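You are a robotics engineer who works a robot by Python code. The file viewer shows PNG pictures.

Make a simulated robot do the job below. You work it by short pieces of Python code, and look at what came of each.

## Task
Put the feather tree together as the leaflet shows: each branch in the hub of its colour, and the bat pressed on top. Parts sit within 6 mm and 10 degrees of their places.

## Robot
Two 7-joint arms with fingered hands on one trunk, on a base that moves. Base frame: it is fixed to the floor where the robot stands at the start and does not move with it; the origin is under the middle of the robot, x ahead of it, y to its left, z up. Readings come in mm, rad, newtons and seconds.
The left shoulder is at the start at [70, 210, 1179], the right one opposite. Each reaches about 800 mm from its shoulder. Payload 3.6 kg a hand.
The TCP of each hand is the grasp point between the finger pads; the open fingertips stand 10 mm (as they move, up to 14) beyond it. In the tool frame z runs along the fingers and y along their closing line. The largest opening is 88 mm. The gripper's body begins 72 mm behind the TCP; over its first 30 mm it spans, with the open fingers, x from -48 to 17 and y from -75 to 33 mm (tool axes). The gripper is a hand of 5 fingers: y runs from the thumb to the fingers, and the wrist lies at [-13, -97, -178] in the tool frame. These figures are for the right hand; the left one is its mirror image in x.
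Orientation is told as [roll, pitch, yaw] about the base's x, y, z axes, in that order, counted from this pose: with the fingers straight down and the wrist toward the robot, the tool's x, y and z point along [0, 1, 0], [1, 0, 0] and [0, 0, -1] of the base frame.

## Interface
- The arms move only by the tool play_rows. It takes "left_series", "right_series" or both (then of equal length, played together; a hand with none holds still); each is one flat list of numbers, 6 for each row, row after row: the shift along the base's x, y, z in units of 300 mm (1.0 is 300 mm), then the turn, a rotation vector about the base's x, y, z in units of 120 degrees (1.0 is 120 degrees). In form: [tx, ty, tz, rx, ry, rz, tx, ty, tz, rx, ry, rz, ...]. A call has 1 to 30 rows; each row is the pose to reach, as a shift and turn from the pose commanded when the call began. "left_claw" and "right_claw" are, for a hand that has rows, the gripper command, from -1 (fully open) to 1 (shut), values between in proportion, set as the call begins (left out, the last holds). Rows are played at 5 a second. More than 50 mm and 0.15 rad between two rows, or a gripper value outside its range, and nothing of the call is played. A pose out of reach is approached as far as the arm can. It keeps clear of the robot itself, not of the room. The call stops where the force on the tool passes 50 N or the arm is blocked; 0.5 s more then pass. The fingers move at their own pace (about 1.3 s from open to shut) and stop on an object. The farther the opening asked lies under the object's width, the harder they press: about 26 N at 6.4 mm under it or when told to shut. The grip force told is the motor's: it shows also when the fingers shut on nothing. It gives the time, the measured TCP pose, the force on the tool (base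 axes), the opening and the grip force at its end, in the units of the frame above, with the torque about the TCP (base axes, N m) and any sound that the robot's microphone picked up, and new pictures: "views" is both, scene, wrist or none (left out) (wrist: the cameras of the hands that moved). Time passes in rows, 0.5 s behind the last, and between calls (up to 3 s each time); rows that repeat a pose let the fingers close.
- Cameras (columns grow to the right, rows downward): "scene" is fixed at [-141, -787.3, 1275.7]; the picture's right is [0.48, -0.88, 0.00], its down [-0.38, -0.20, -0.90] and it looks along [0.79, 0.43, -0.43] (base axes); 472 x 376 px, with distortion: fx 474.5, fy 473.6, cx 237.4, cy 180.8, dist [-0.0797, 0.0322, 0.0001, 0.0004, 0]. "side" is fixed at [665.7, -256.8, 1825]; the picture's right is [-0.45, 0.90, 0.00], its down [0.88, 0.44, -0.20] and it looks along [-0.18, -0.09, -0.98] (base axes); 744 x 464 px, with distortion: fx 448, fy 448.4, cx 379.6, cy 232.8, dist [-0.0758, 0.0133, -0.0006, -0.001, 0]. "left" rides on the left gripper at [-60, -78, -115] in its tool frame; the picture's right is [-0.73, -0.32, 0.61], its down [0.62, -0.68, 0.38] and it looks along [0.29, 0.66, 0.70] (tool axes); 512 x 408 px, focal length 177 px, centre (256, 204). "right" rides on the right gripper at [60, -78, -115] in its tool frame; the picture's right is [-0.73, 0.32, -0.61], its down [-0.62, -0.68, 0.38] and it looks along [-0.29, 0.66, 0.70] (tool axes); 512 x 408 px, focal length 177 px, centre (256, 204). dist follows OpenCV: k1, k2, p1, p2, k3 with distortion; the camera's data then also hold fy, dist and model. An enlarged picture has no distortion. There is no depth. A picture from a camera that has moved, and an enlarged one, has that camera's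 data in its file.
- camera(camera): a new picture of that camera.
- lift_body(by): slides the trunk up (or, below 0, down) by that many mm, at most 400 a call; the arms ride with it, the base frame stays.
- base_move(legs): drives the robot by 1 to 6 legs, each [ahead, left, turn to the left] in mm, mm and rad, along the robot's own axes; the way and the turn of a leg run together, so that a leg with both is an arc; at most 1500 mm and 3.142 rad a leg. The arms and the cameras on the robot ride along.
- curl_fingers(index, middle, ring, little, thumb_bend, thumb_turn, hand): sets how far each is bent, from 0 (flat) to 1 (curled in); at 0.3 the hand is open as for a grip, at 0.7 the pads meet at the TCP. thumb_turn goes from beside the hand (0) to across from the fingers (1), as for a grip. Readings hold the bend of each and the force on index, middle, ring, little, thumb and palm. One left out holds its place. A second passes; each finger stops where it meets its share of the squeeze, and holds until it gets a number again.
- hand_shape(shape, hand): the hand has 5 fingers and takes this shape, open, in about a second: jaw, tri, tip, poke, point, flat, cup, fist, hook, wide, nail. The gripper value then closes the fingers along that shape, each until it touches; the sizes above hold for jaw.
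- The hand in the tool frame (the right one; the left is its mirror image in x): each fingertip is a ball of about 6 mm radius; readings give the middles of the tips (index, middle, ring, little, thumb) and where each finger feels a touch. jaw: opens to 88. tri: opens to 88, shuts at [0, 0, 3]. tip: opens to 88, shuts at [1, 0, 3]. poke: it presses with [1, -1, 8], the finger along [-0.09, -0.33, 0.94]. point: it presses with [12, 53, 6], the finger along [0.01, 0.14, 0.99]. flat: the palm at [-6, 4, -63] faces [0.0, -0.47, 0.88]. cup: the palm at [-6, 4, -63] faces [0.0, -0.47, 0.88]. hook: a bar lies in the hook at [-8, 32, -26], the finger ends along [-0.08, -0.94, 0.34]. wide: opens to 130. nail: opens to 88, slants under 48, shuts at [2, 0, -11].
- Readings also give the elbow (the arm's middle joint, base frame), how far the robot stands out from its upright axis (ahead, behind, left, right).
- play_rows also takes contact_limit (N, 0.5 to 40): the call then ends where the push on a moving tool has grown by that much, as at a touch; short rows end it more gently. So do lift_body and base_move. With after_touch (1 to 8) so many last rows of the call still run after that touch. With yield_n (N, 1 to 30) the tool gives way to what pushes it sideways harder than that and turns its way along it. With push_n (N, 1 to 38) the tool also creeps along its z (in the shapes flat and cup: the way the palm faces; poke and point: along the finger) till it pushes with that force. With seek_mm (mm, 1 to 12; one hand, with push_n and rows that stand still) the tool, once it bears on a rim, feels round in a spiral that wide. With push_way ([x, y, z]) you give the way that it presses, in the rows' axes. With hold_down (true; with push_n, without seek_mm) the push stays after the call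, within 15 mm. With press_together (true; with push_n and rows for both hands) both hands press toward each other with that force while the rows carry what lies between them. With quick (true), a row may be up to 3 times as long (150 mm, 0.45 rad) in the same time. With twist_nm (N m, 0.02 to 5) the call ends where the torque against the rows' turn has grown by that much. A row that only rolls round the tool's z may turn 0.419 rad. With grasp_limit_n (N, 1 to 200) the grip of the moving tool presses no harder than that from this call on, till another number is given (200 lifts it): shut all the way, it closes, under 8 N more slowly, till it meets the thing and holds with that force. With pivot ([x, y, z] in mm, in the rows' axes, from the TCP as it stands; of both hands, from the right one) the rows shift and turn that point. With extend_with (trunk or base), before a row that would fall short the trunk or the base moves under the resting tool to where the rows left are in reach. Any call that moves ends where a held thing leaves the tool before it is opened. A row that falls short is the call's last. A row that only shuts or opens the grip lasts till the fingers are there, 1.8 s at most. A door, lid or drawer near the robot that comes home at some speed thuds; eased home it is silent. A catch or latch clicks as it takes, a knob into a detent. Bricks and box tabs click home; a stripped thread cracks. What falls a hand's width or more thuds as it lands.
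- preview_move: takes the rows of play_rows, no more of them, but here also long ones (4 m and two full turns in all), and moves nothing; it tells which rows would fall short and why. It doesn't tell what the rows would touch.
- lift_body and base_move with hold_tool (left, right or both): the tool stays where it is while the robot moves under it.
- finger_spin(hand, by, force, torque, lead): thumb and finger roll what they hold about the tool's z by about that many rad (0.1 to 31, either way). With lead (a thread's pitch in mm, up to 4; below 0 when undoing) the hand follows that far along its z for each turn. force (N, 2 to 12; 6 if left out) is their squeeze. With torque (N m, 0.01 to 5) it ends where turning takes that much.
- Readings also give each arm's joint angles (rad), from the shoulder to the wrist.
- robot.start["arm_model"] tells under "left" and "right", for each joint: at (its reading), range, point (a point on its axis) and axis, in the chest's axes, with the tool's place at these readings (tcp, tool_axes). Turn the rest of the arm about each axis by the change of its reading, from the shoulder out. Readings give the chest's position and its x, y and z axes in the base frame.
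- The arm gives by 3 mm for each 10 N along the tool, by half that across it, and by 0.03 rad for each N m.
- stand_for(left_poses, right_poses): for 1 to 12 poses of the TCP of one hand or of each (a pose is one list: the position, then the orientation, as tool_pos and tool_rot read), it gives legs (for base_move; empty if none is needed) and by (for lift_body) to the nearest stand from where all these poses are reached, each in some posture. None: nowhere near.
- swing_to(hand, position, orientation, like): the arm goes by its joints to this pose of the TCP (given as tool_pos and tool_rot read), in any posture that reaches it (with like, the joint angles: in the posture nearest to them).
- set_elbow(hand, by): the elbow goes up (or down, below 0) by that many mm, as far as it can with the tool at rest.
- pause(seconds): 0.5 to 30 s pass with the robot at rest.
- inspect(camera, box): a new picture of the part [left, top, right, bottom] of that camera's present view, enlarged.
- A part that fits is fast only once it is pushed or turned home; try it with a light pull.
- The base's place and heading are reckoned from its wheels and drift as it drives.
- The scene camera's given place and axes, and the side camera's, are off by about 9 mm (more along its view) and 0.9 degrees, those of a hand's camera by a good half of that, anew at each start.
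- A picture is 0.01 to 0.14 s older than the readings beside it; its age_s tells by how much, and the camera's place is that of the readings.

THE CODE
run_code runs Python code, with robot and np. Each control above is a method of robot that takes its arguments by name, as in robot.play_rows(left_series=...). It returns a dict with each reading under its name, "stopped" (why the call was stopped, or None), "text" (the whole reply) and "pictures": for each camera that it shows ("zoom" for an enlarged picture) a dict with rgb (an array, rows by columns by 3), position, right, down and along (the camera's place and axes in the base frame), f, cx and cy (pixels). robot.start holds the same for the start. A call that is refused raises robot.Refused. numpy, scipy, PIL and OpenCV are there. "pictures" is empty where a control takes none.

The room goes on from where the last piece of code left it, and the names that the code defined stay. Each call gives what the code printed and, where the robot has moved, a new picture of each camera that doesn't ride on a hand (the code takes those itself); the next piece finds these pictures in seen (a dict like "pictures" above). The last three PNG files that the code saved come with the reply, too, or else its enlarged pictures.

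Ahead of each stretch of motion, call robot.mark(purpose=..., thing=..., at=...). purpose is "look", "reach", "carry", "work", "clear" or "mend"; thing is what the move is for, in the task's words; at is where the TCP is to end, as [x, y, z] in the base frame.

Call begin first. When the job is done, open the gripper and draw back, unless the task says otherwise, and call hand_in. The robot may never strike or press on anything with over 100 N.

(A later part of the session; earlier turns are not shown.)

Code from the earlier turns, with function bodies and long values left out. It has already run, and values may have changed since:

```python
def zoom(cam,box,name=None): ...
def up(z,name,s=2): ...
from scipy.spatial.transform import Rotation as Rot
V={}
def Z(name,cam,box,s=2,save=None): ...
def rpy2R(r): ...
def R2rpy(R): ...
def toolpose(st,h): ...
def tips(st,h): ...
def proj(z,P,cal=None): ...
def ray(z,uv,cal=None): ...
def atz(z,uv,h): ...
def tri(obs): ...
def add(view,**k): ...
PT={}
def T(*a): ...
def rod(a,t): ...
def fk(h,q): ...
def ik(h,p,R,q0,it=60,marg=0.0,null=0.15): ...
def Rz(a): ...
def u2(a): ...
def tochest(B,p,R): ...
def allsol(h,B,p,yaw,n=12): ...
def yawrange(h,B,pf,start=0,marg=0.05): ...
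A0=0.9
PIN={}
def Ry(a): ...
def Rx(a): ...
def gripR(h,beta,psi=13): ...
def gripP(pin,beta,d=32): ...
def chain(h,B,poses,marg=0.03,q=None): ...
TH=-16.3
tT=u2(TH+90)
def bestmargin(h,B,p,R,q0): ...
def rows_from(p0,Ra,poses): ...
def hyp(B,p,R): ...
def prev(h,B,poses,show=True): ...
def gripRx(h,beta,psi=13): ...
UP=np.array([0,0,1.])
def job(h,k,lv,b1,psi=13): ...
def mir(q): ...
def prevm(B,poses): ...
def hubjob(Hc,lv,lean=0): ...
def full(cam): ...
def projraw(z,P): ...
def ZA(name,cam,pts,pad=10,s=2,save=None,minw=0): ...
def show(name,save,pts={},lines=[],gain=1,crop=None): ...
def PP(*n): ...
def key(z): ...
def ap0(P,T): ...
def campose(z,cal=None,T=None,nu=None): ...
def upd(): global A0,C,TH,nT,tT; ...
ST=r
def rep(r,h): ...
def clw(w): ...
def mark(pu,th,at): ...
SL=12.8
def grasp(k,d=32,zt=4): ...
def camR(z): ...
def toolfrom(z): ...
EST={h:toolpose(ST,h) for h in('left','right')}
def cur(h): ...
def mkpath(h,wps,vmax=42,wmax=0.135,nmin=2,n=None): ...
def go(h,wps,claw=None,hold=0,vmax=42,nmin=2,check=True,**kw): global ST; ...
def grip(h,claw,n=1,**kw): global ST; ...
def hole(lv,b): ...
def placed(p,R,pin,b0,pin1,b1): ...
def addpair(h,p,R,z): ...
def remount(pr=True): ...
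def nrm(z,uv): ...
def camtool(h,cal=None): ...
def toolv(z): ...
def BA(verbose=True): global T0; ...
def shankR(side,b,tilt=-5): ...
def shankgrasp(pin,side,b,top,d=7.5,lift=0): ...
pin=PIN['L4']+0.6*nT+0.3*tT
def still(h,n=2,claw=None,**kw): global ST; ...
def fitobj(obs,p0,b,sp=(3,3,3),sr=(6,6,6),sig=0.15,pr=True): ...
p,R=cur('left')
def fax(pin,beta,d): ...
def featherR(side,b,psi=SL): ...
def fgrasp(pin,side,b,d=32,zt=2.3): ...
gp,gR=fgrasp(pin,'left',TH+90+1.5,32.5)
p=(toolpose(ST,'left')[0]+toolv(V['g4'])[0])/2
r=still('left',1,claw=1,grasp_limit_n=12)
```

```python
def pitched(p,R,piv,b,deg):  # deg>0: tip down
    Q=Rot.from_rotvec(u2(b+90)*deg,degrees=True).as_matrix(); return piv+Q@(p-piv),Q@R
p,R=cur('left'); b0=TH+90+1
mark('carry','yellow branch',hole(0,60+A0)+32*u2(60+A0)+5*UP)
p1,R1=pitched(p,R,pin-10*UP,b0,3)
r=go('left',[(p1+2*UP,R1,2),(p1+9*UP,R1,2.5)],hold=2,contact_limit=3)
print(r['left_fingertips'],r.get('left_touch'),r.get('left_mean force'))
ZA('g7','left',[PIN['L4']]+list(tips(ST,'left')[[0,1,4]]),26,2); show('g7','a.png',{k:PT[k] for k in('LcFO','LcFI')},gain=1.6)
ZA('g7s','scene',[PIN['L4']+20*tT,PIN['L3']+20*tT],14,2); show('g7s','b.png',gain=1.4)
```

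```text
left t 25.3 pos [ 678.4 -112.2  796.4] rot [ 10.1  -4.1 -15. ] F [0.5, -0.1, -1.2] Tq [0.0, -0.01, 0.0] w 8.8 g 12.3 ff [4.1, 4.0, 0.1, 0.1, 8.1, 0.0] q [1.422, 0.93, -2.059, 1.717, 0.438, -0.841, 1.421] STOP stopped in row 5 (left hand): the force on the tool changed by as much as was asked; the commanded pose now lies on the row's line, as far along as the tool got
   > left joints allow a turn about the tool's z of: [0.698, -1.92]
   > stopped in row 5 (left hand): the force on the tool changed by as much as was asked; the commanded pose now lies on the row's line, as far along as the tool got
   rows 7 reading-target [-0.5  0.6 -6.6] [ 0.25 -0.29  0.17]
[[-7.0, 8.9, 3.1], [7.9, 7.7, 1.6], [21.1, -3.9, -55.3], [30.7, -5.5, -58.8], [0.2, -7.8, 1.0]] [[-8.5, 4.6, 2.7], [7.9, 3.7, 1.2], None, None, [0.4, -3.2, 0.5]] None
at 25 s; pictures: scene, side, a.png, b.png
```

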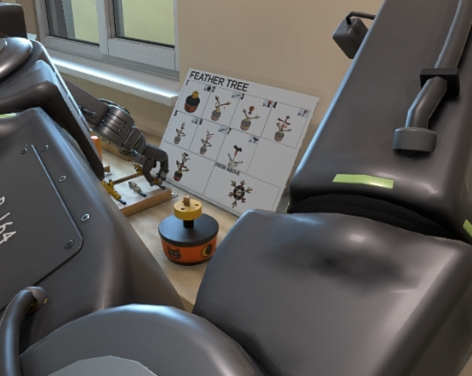

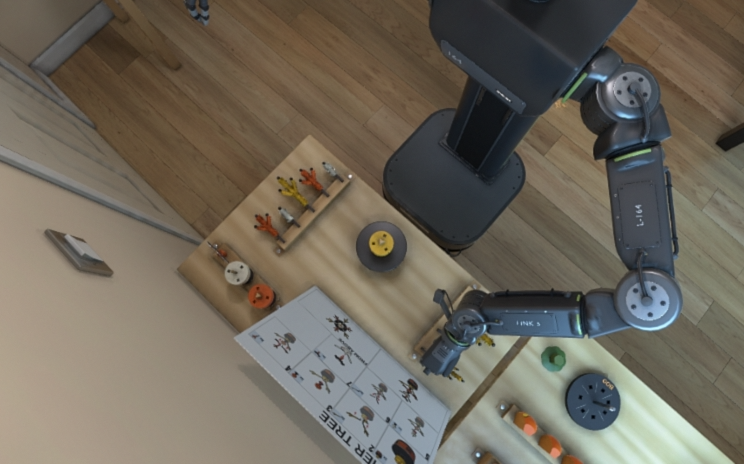

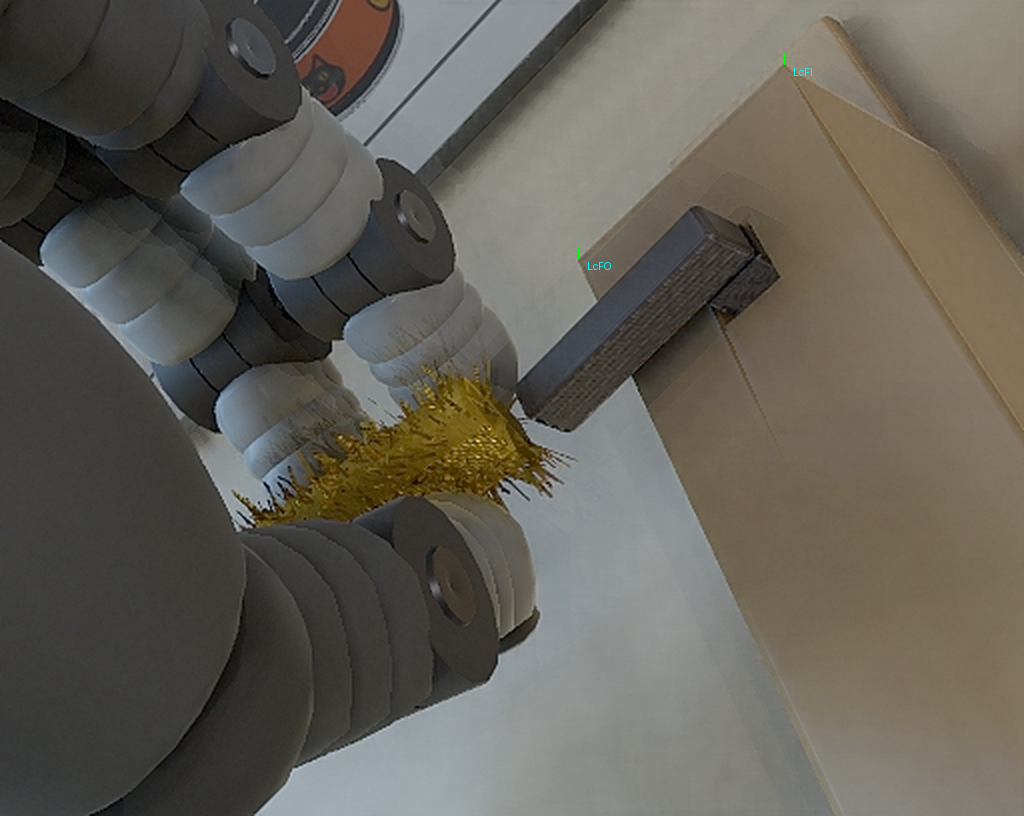

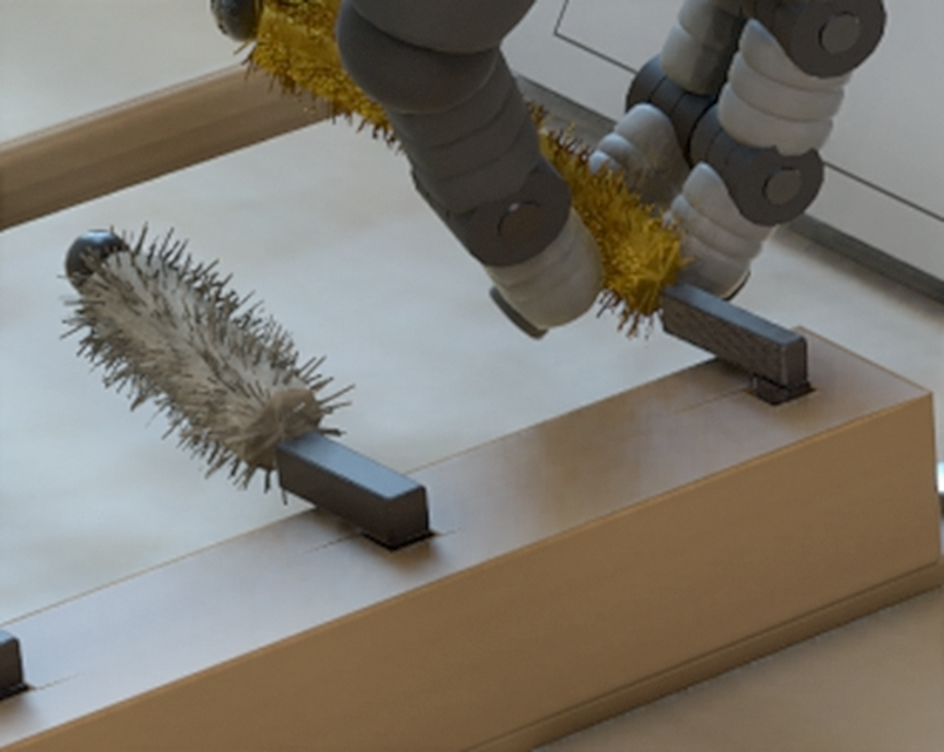

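```python
r=robot.pause(seconds=1.0); ST=r; rep(r,'left'); print(r.get('left_mean force'),r['left_fingertips'],r.get('left_touch'))
ZA('g8s','scene',[PIN['L4']+20*tT,PIN['L3']+20*tT],14,2); show('g8s','b.png',gain=1.4)
ZA('g8t','side',[PIN['L4'],PT['L4t'],PT['L2t']],14,1); show('g8t','c.png',gain=1.2)
ZA('g8','left',[PIN['L4']+8*tT],22,2); show('g8','a.png',gain=1.8)
```

```text
left t 26.3 pos [ 678.6 -112.1  796.3] rot [ 10.1  -4.1 -15. ] F [-0.6, -1.1, -0.7] Tq [0.0, -0.01, -0.03] w 8.7 g 12.0 ff [3.9, 3.9, 0.1, 0.0, 8.0, 0.0] q [1.422, 0.93, -2.059, 1.716, 0.44, -0.84, 1.419]  
[-0.08, -0.81, -1.77] [[-7.1, 8.1, 3.3], [7.9, 7.7, 1.6], [21.1, -3.9, -55.3], [30.7, -5.5, -58.8], [0.2, -7.8, 1.0]] [[-7.5, 5.6, 1.8], [8.1, 3.8, 1.1], None, None, [0.5, -4.2, 0.8]]
at 26 s; pictures: scene, side, b.png, c.png, a.png
```

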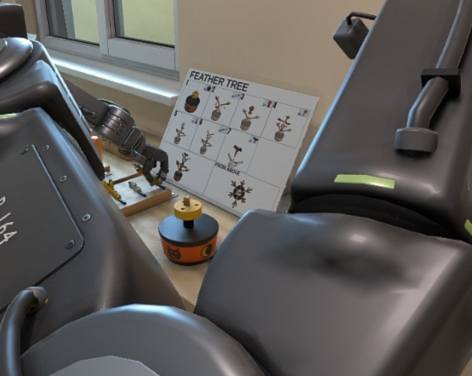

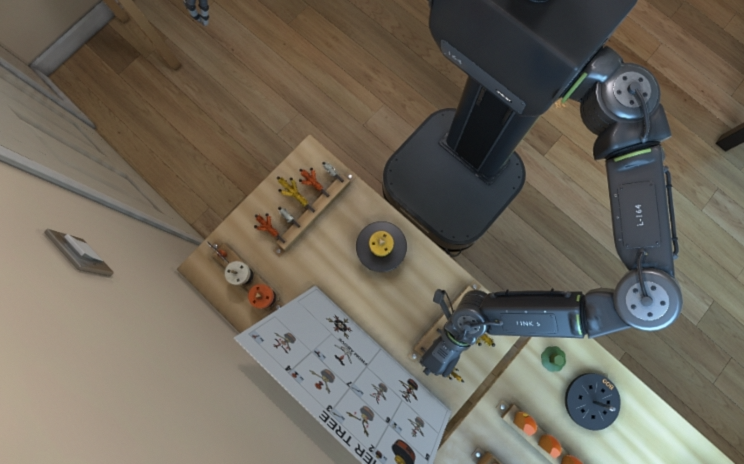

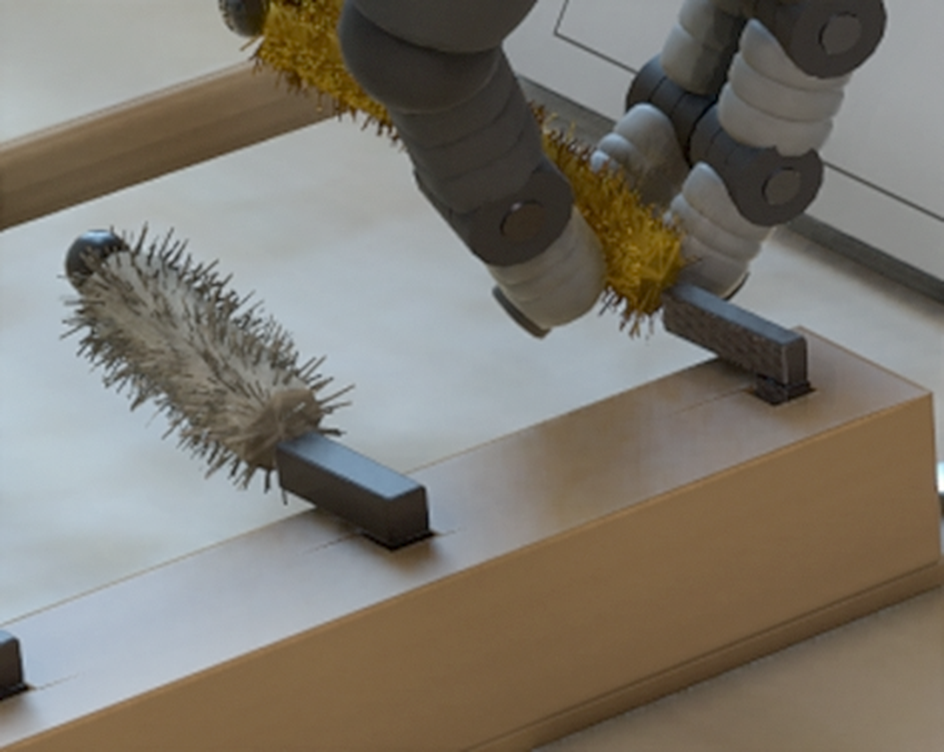

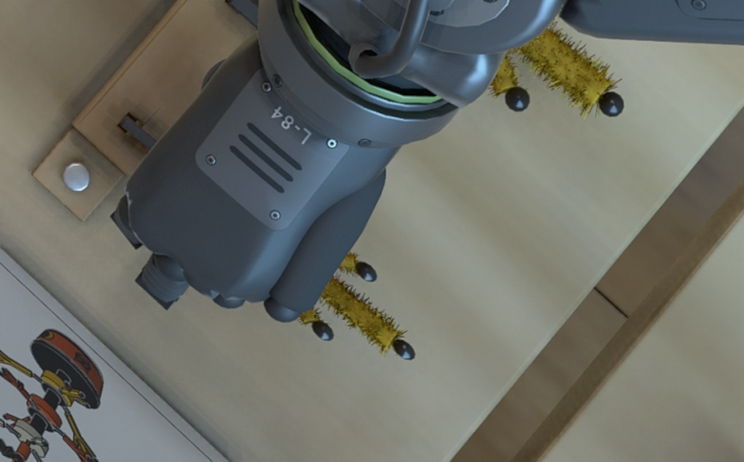

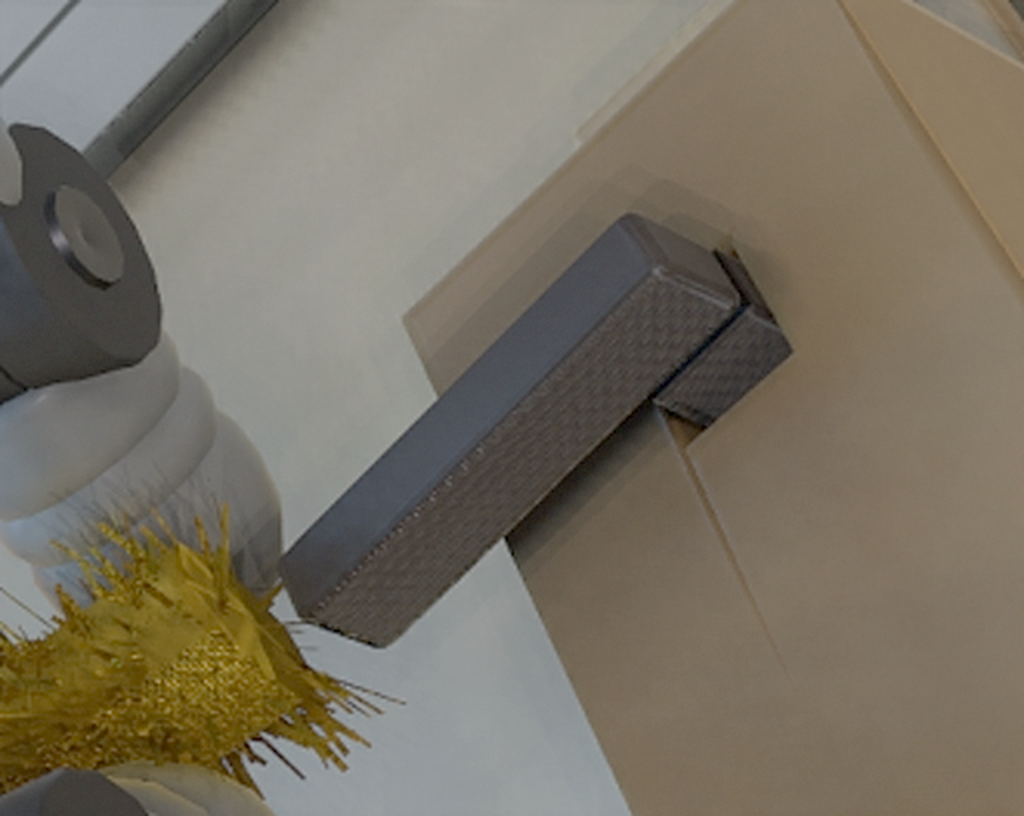

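```python
EST['left']=(np.array([678.5,-112.8,796.6]),R1); p,R=cur('left')
r=go('left',[(p-0.9*tT,R,0.9),(p-0.9*tT+4*UP,R,1.5)],hold=3,contact_limit=3)
print(r['left_fingertips'],r.get('left_touch'),r.get('left_mean force'))
ZA('g9s','scene',[PIN['L4']+20*tT,PIN['L3']+20*tT],14,2); show('g9s','b.png',gain=1.4)
ZA('g9','left',[PIN['L4']+8*tT],22,2); show('g9','a.png',gain=1.8)
```

```text
left t 28.0 pos [ 678.3 -112.3  796.4] rot [ 10.1  -4.1 -15. ] F [-0.2, 0.3, -2.0] Tq [-0.01, 0.03, -0.01] w 7.6 g 12.1 ff [4.5, 4.2, 0.0, 0.0, 8.4, 0.1] q [1.422, 0.93, -2.056, 1.721, 0.44, -0.845, 1.419] STOP stopped in row 6 (left hand): the force on the tool changed by as much as was asked; the commanded pose now lies on the row's line, as far along as the tool got
   > left joints allow a turn about the tool's z of: [0.698, -1.92]
   > stopped in row 6 (left hand): the force on the tool changed by as much as was asked; the commanded pose now lies on the row's line, as far along as the tool got
   rows 9 reading-target [ 0.   1.4 -4.2] [ 0.25 -0.29  0.17]
[[-7.1, 8.1, 3.3], [8.0, 7.4, 2.8], [21.1, -3.9, -55.3], [30.7, -5.5, -58.8], [0.7, -8.3, 1.9]] [[-7.2, 5.2, 1.9], [7.9, 3.8, 0.8], None, None, [0.3, -4.4, 1.2]] None
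at 28 s; pictures: scene, side, b.png, a.png
```

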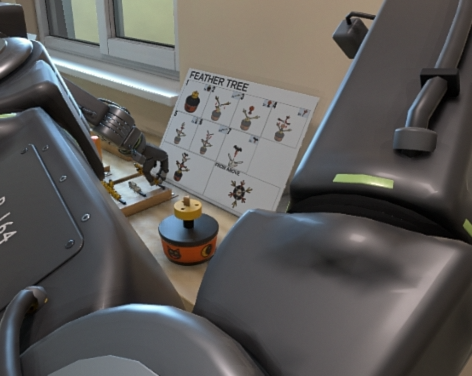

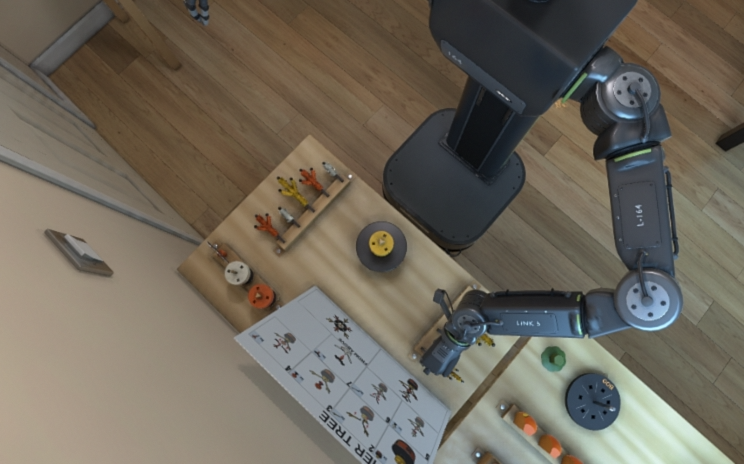

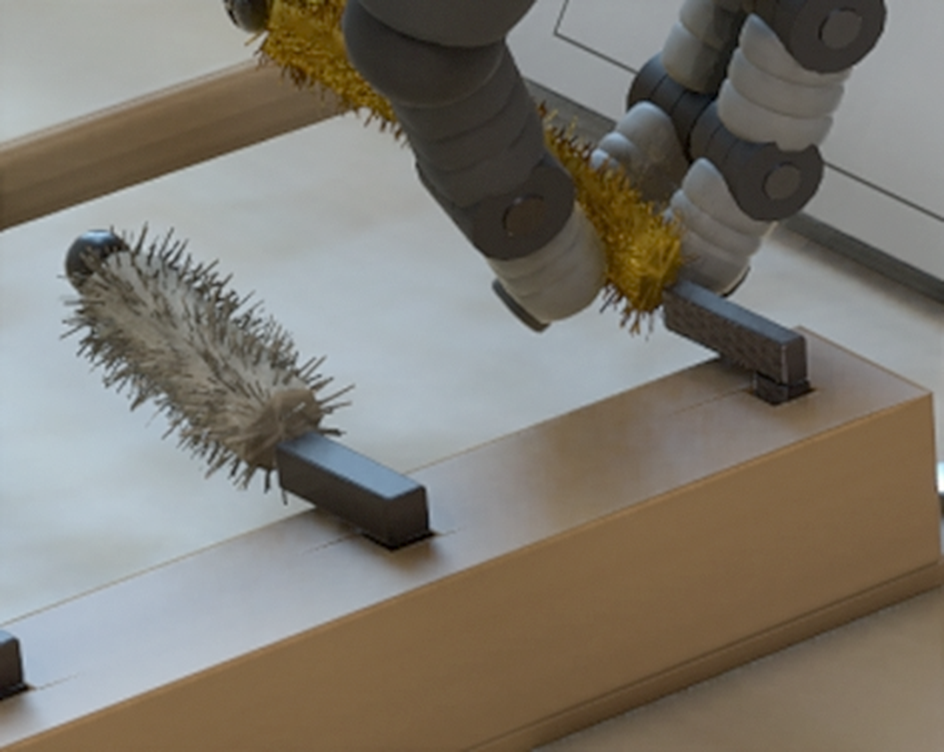

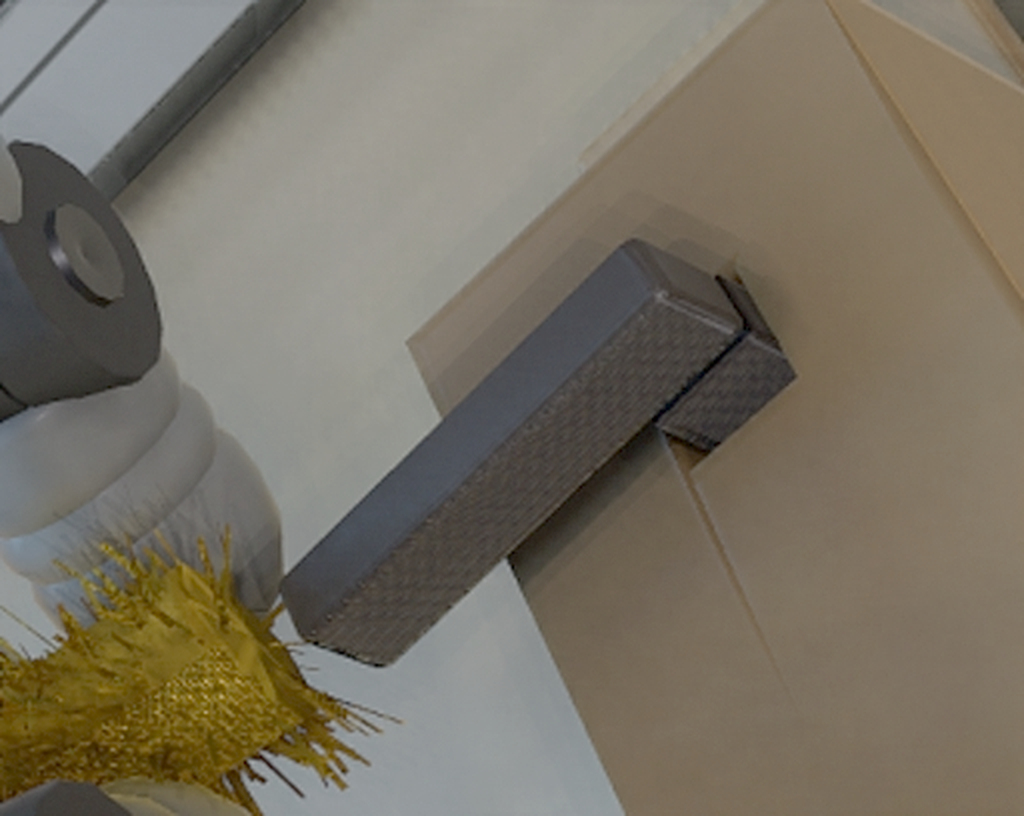

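```python
ZA('g9u','scene',[PT['L4t'],PT['L4f'],PT['L4n'],PIN['L4']],8,2); show('g9u','a.png',{k:PT[k] for k in('L4t','L4n','L4f')},gain=1.3)
ZA('g9t','side',[PIN['L4'],PT['L4t'],PT['L4f']],8,2); show('g9t','b.png',{k:PT[k] for k in('L4t','L4n','L4f')},gain=1.2)
l=full('left'); up(l,'c.png')
```

```text
at 28 s; pictures: a.png, b.png, c.png
```

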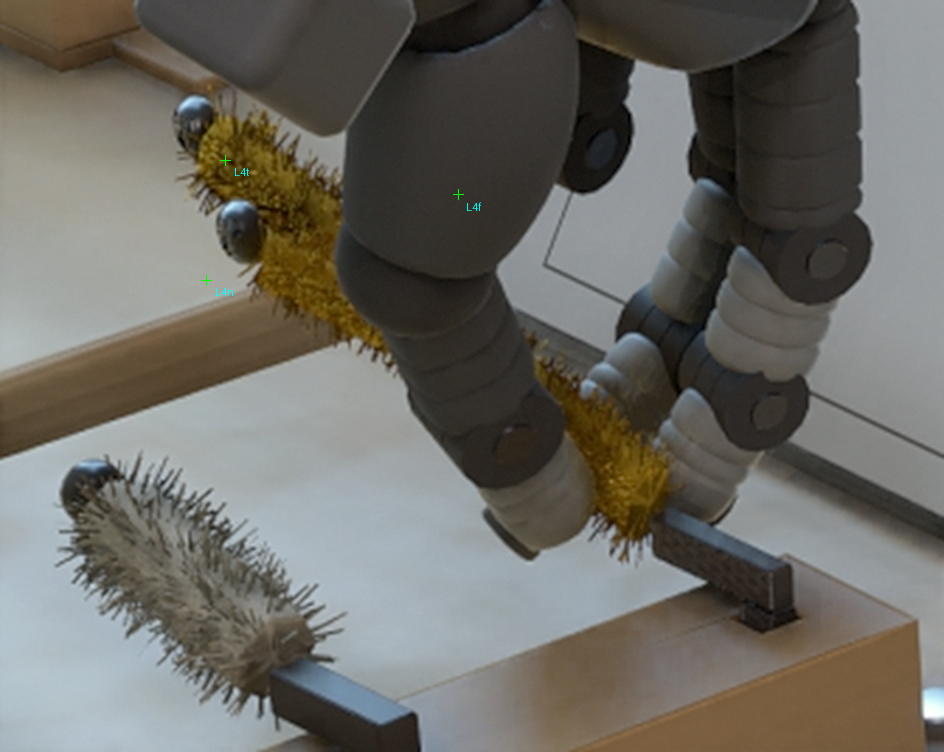

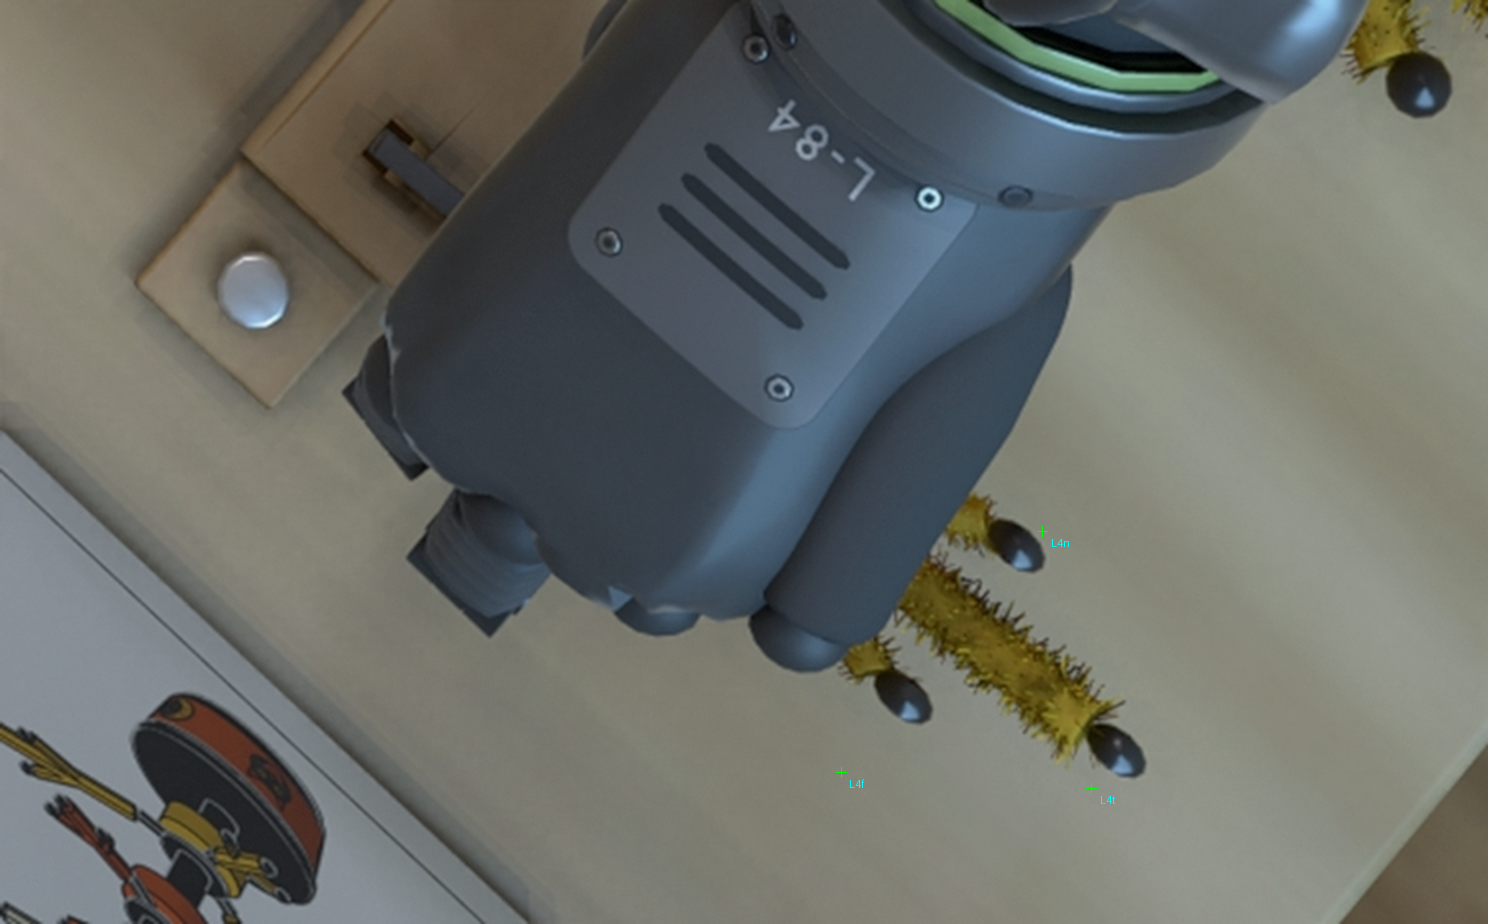

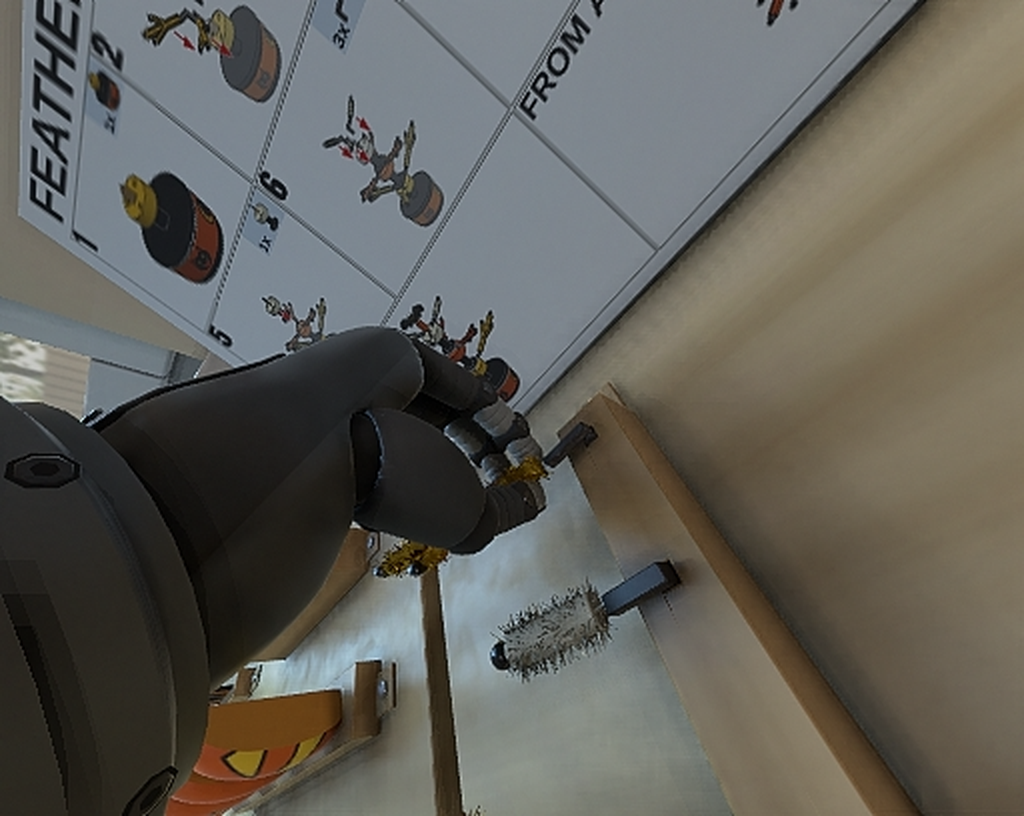

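```python
def loc(q,pin,b): return Rz(b).T@(q-pin)
for n,a,b_ in[('L4t',(195,125),(1116,751)),('L4n',(240,231),(1016,546))]:
    q=tri([('g9u',a),('g9t',b_)]); print(n,loc(q,pin,TH+90),loc(PT[n],pin,TH+90))
print(loc(atz('g9t',(903,697),816),pin,TH+90),loc(PT['L4f'],pin,TH+90))
for a,b_ in[((630,240),(806,336)),((660,293),(786,350)),((283,585),(688,281)),((302,638),(666,291))]:
    print(loc(tri([('g9',a),('g9s',b_)]),pin,TH+90))
for uv in[(393,120),(363,156),(432,151),(402,188)]: print('hole',loc(atz('g9t',uv,787),pin,TH+90))
```

```text
L4t [106.66   5.8   30.81] [108.7   0.6  23.8]
L4n [83.12 15.85 26.6 ] [85.65 19.61 20.29]
[84.59 -6.73 25.43] [ 85.66 -18.42  20.41]
[-1.95 -1.42  3.06]
[-1.6   1.19  2.14]
[20.19 -0.46  3.23]
[20.44  2.47  2.96]
hole [-2.96  3.44 -3.57]
hole [-2.87 -2.44 -3.57]
hole [ 3.19  3.88 -3.57]
hole [ 3.36 -2.08 -3.57]
at 28 s; pictures: none, as the robot has not moved
```

```python
EST['left']=(np.array([678.3,-113.4,796.8]),R1); p,R=cur('left')
G=p+R@[0,0,2.3]
p2,R2=pitched(p,R,G,b0,7)
mark('mend','yellow branch',p2)
r=go('left',[(p2+0.5*tT-0.3*UP,R2)],nmin=4,hold=3)
print(r['left_fingertips'],r.get('left_touch'),r.get('left_mean force'))
ZA('g9u','scene',[PT['L4t'],PT['L4f'],PT['L4n'],PIN['L4']],8,2); show('g9u','a.png',{k:PT[k] for k in('L4t','L4n','L4f')},gain=1.3)
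ZA('g9','left',[PIN['L4']+8*tT],26,2); show('g9','b.png',gain=1.8)
```

```text
left t 29.7 pos [ 679.2 -112.   798.2] rot [  2.9  -3.7 -14.4] F [0.2, -2.2, -0.5] Tq [0.03, -0.03, 0.02] w 7.7 g 11.6 ff [5.0, 3.8, 0.1, 0.0, 8.5, 0.0] q [1.412, 0.983, -2.032, 1.702, 0.494, -0.705, 1.41]  
   > left joints allow a turn about the tool's z of: [0.524, -2.269]
   rows 7 reading-target [0.7 0.7 1.7] [0.1  0.16 0.19]
[[-6.1, 8.2, 3.0], [8.3, 6.4, 1.9], [21.1, -3.9, -55.3], [30.7, -5.5, -58.8], [0.7, -8.3, 1.9]] [[-6.8, 4.4, 1.1], [6.5, 4.5, 0.8], None, None, [0.1, -4.1, -0.6]] [0.5, -1.42, 0.17]
at 30 s; pictures: scene, side, a.png, b.png
```

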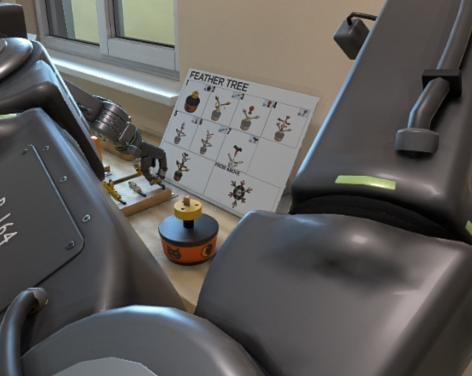

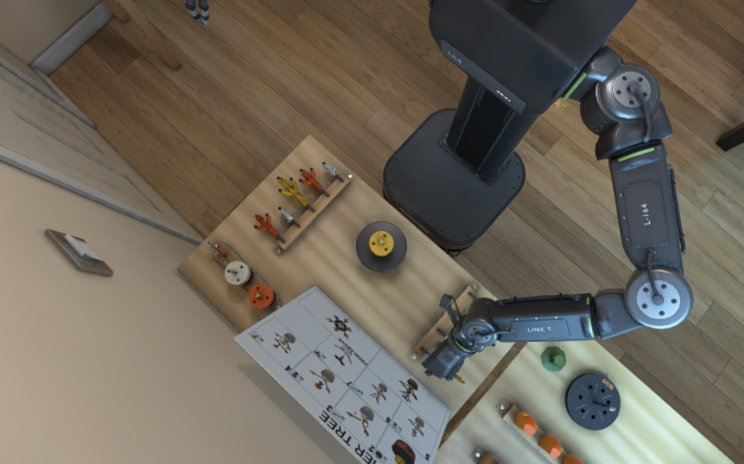

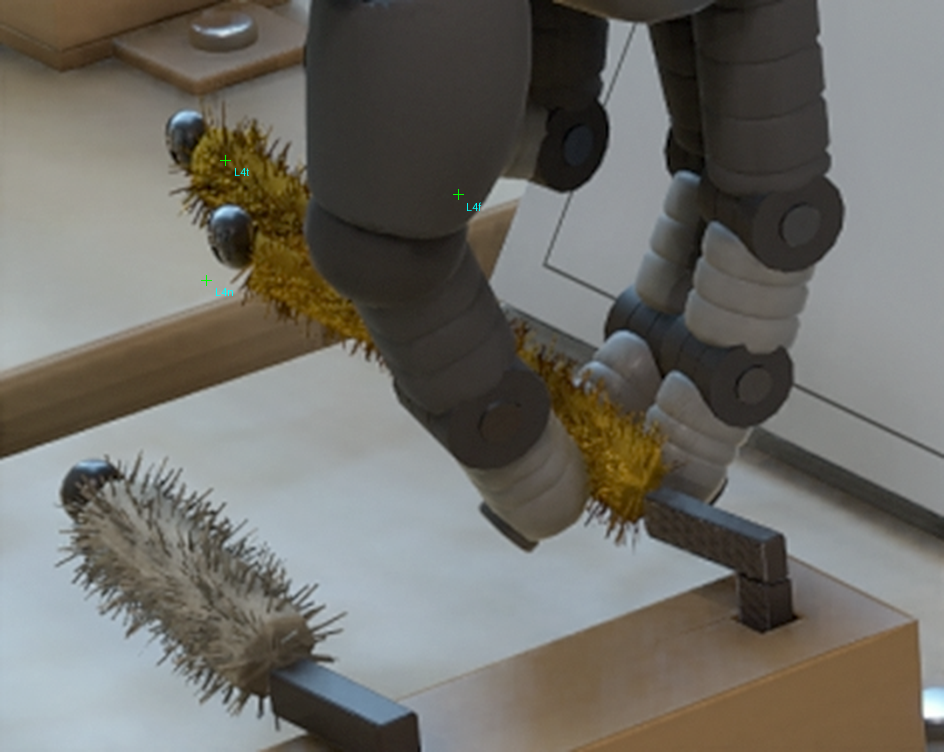

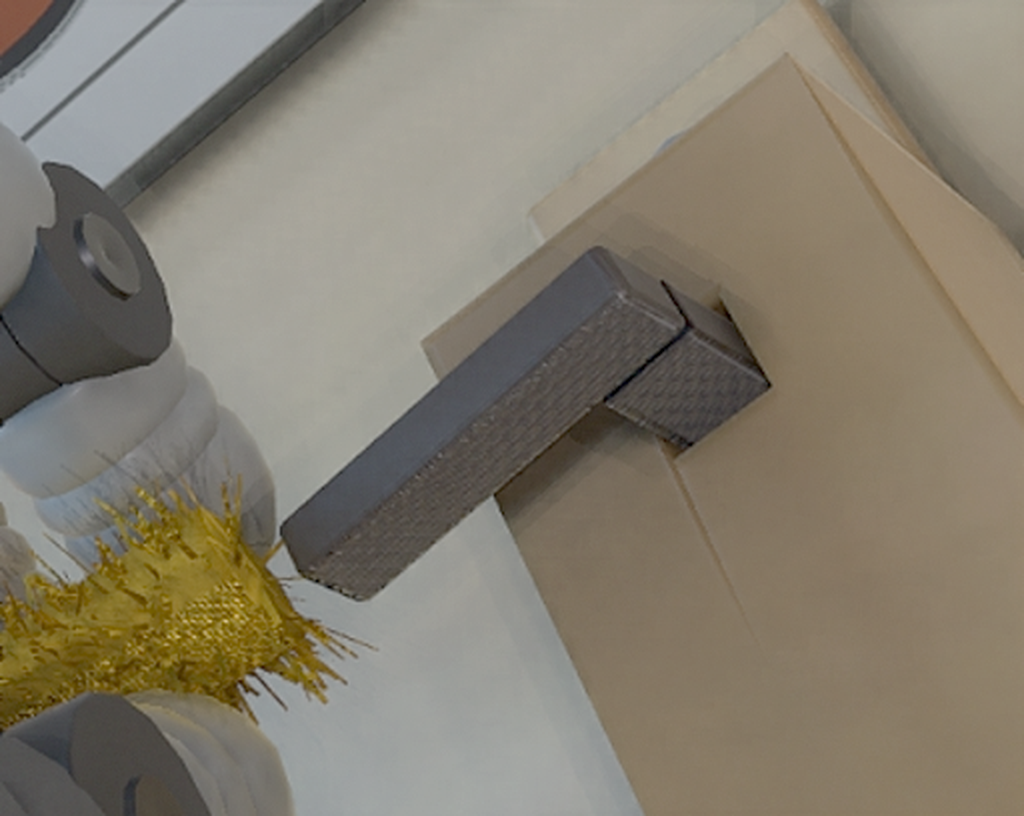

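```python
p,R=cur('left')
mark('carry','yellow branch',hole(0,60+A0)+32*u2(60+A0)+5*UP)
r=go('left',[(p-1.0*tT+1*UP,R,1.4),(p-1.0*tT+18*UP,R,3)],hold=2,contact_limit=3)
print(r['left_fingertips'],r.get('left_touch'),r.get('left_mean force'))
ZA('g9u','scene',[PT['L4t']+15*UP,PT['L4f'],PT['L4n'],PIN['L4']],8,2); show('g9u','a.png',{k:PT[k] for k in('L4t','L4n','L4f')},gain=1.3)
ZA('g9','left',[PIN['L4']+8*tT+8*UP],32,2); show('g9','b.png',gain=1.8)
```

```text
left t 32.5 pos [ 678.2 -113.1  815. ] rot [  2.9  -3.7 -14.4] F [-0.5, 0.3, 1.3] Tq [0.02, 0.0, -0.01] w 0.3 g 11.8 ff [0.1, 0.1, 0.1, 0.0, 0.1, 0.0] q [1.449, 1.0, -2.026, 1.737, 0.538, -0.731, 1.374]  
   > left joints allow a turn about the tool's z of: [0.524, -2.094]
   rows 11 reading-target [-0.   0.5  0.5] [0.1  0.16 0.19]
[[-8.6, 3.4, 2.5], [9.3, -1.9, 1.5], [21.0, -5.2, -53.4], [30.0, -7.7, -56.8], [0.3, 1.6, 0.6]] None [-0.28, -0.14, -0.17]
at 33 s; pictures: scene, side, a.png, b.png
```

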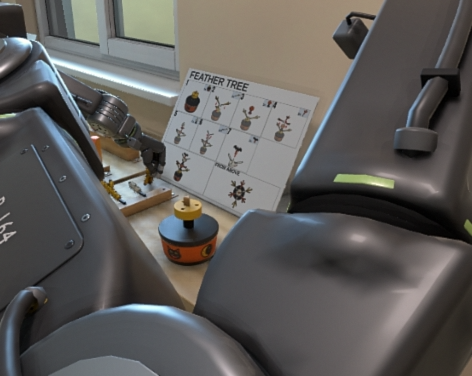

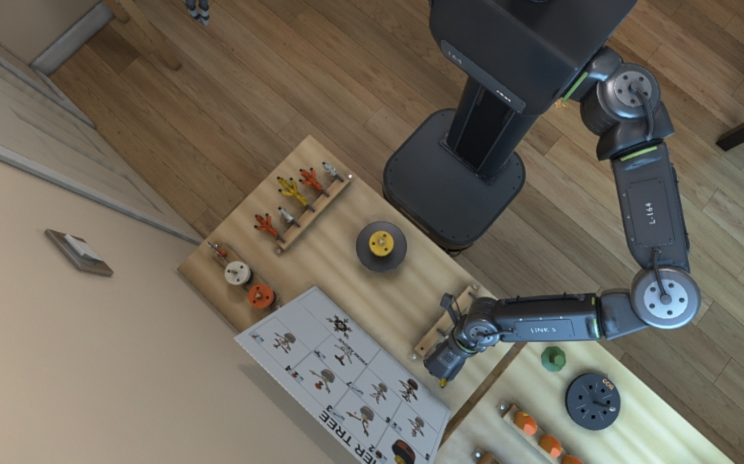

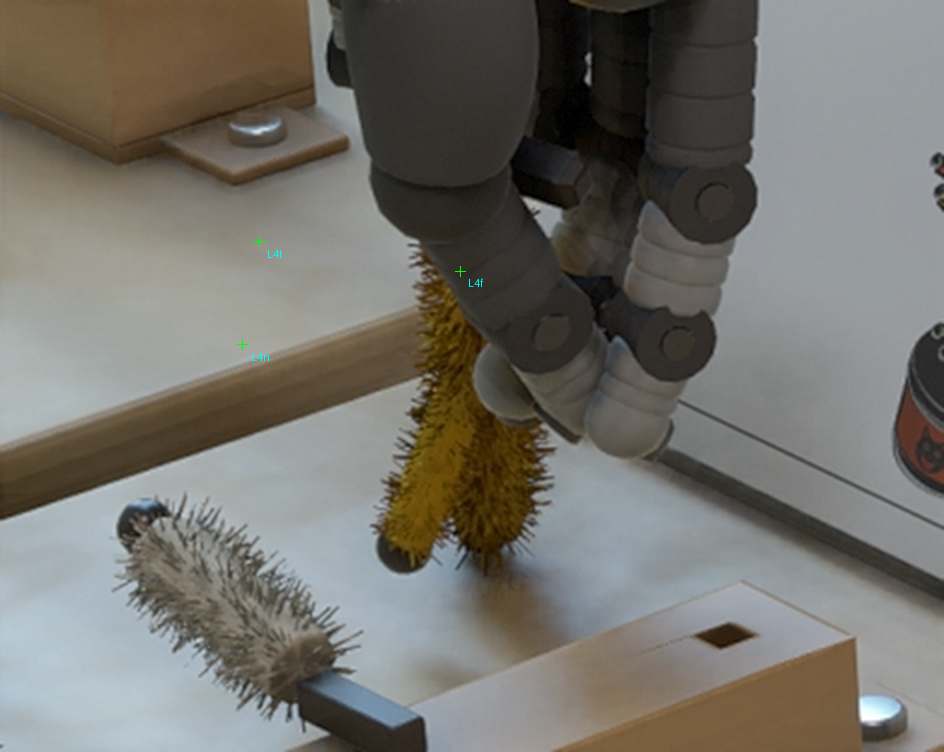

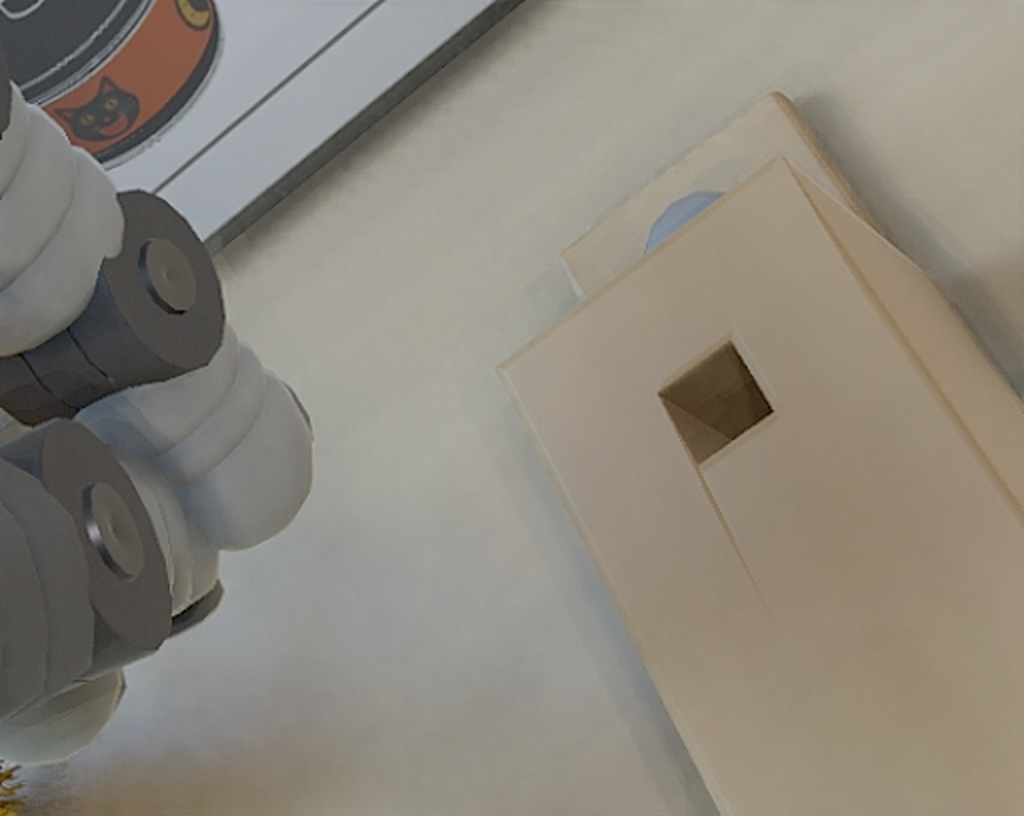

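```python
p,R=cur('left')
ZA('m1','scene',[p+[0,0,70],p+[20,50,-55],p+[-30,-30,-30]],8,2); show('m1','a.png',gain=1.8)
ZA('m2','side',[p+[0,0,70],p+[40,70,-55],p+[-30,-30,-30]],10,1); show('m2','b.png',gain=1.3)
ZA('m3','left',[p+[0,0,10],p+[20,50,-55],p+[-10,40,-55],p+[0,20,50]],35,2); show('m3','c.png',gain=1.8)
print(ST['left_bend'])
```

```text
[0.71, 0.73, 1.0, 1.0, 0.7, 1.0]
at 33 s; pictures: a.png, b.png, c.png
```

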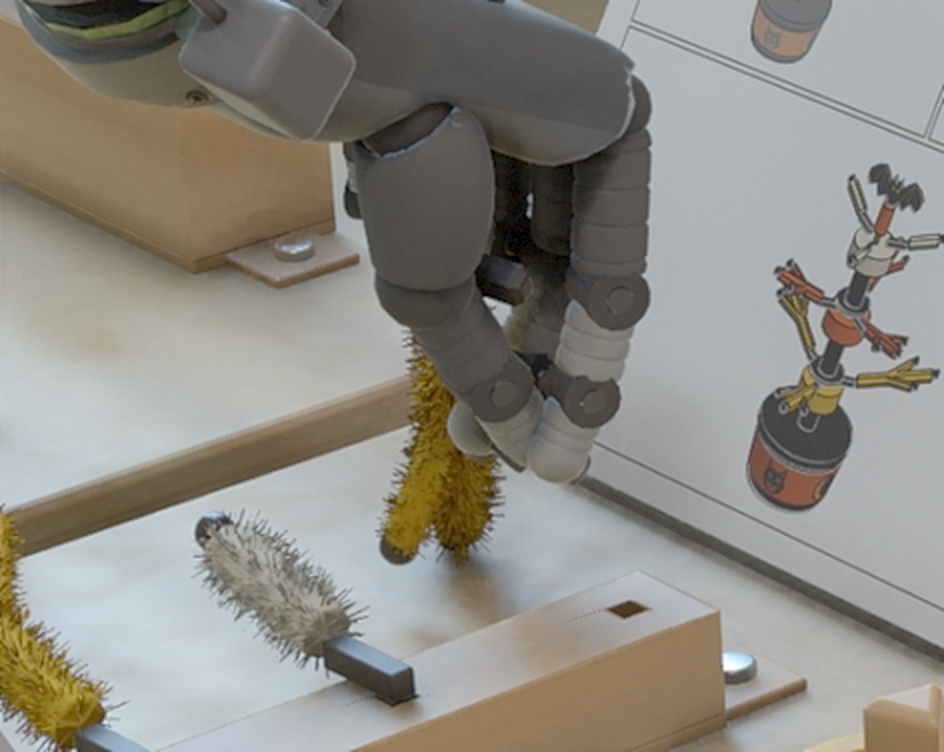

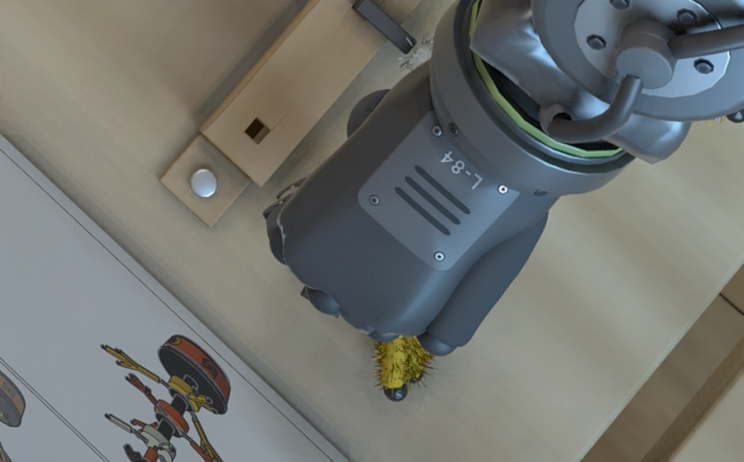

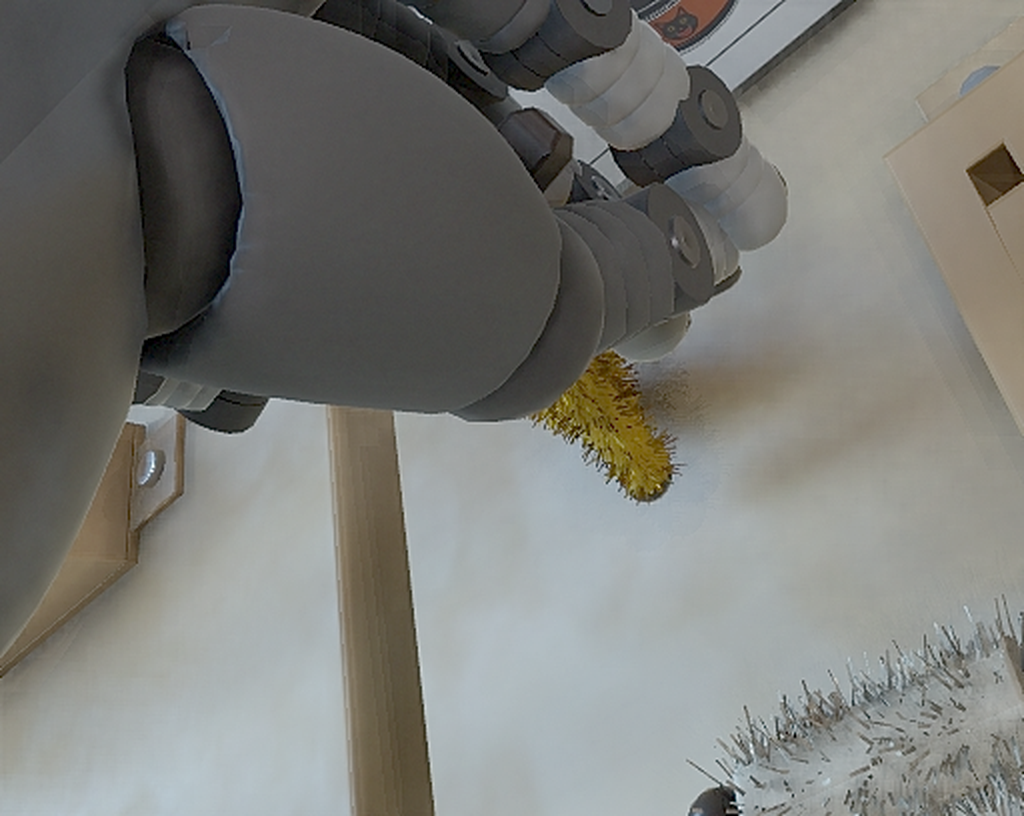

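```python
ZA('m4','left',[p+np.array([2,5,30])],24,2); show('m4','a.png',gain=2.2)
ZA('m5','scene',[p+np.array([2,8,30])],9,2); show('m5','b.png',gain=2.4)
nb=tri([('m1',(396,547)),('m3',(648,485))]); pt_=tri([('m1',(518,287)),('m3',(556,147))])
print('near ball',nb,loc(nb,pin,TH+90),'pin tip',pt_,loc(pt_,pin,TH+90),np.linalg.norm(nb-pt_))
for zz in(765.5,775,785,795): print(zz,atz('m2',(396,390),zz),loc(atz('m2',(396,390),zz),pin,TH+90),proj(V['m1'],atz('m2',(396,390),zz)))
print([loc(q,pin,TH+90) for q in tips(ST,'left')])
```

```text
near ball [687.75 -71.7  776.91] [ 74.67   3.76 -13.66] pin tip [ 666.67 -124.86  852.59] [17.77  9.46 62.02] 94.85785583341027
765.5 [726.46 -64.33 765.5 ] [ 92.38 -31.44 -25.07] [485.45 521.19]
775 [725.83 -66.03 775.  ] [ 90.57 -31.3  -15.57] [487.04 483.24]
785 [725.17 -67.82 785.  ] [ 88.67 -31.15  -5.57] [488.73 442.92]
795 [724.5 -69.6 795. ] [ 86.77 -31.01   4.43] [490.44 402.24]
[array([23.87, -2.21, 21.73]), array([41.55,  3.66, 23.27]), array([50.31, 10.78, 78.36]), array([59.06, 13.75, 82.03]), array([32.61, -0.03, 23.95])]
at 33 s; pictures: a.png, b.png
```

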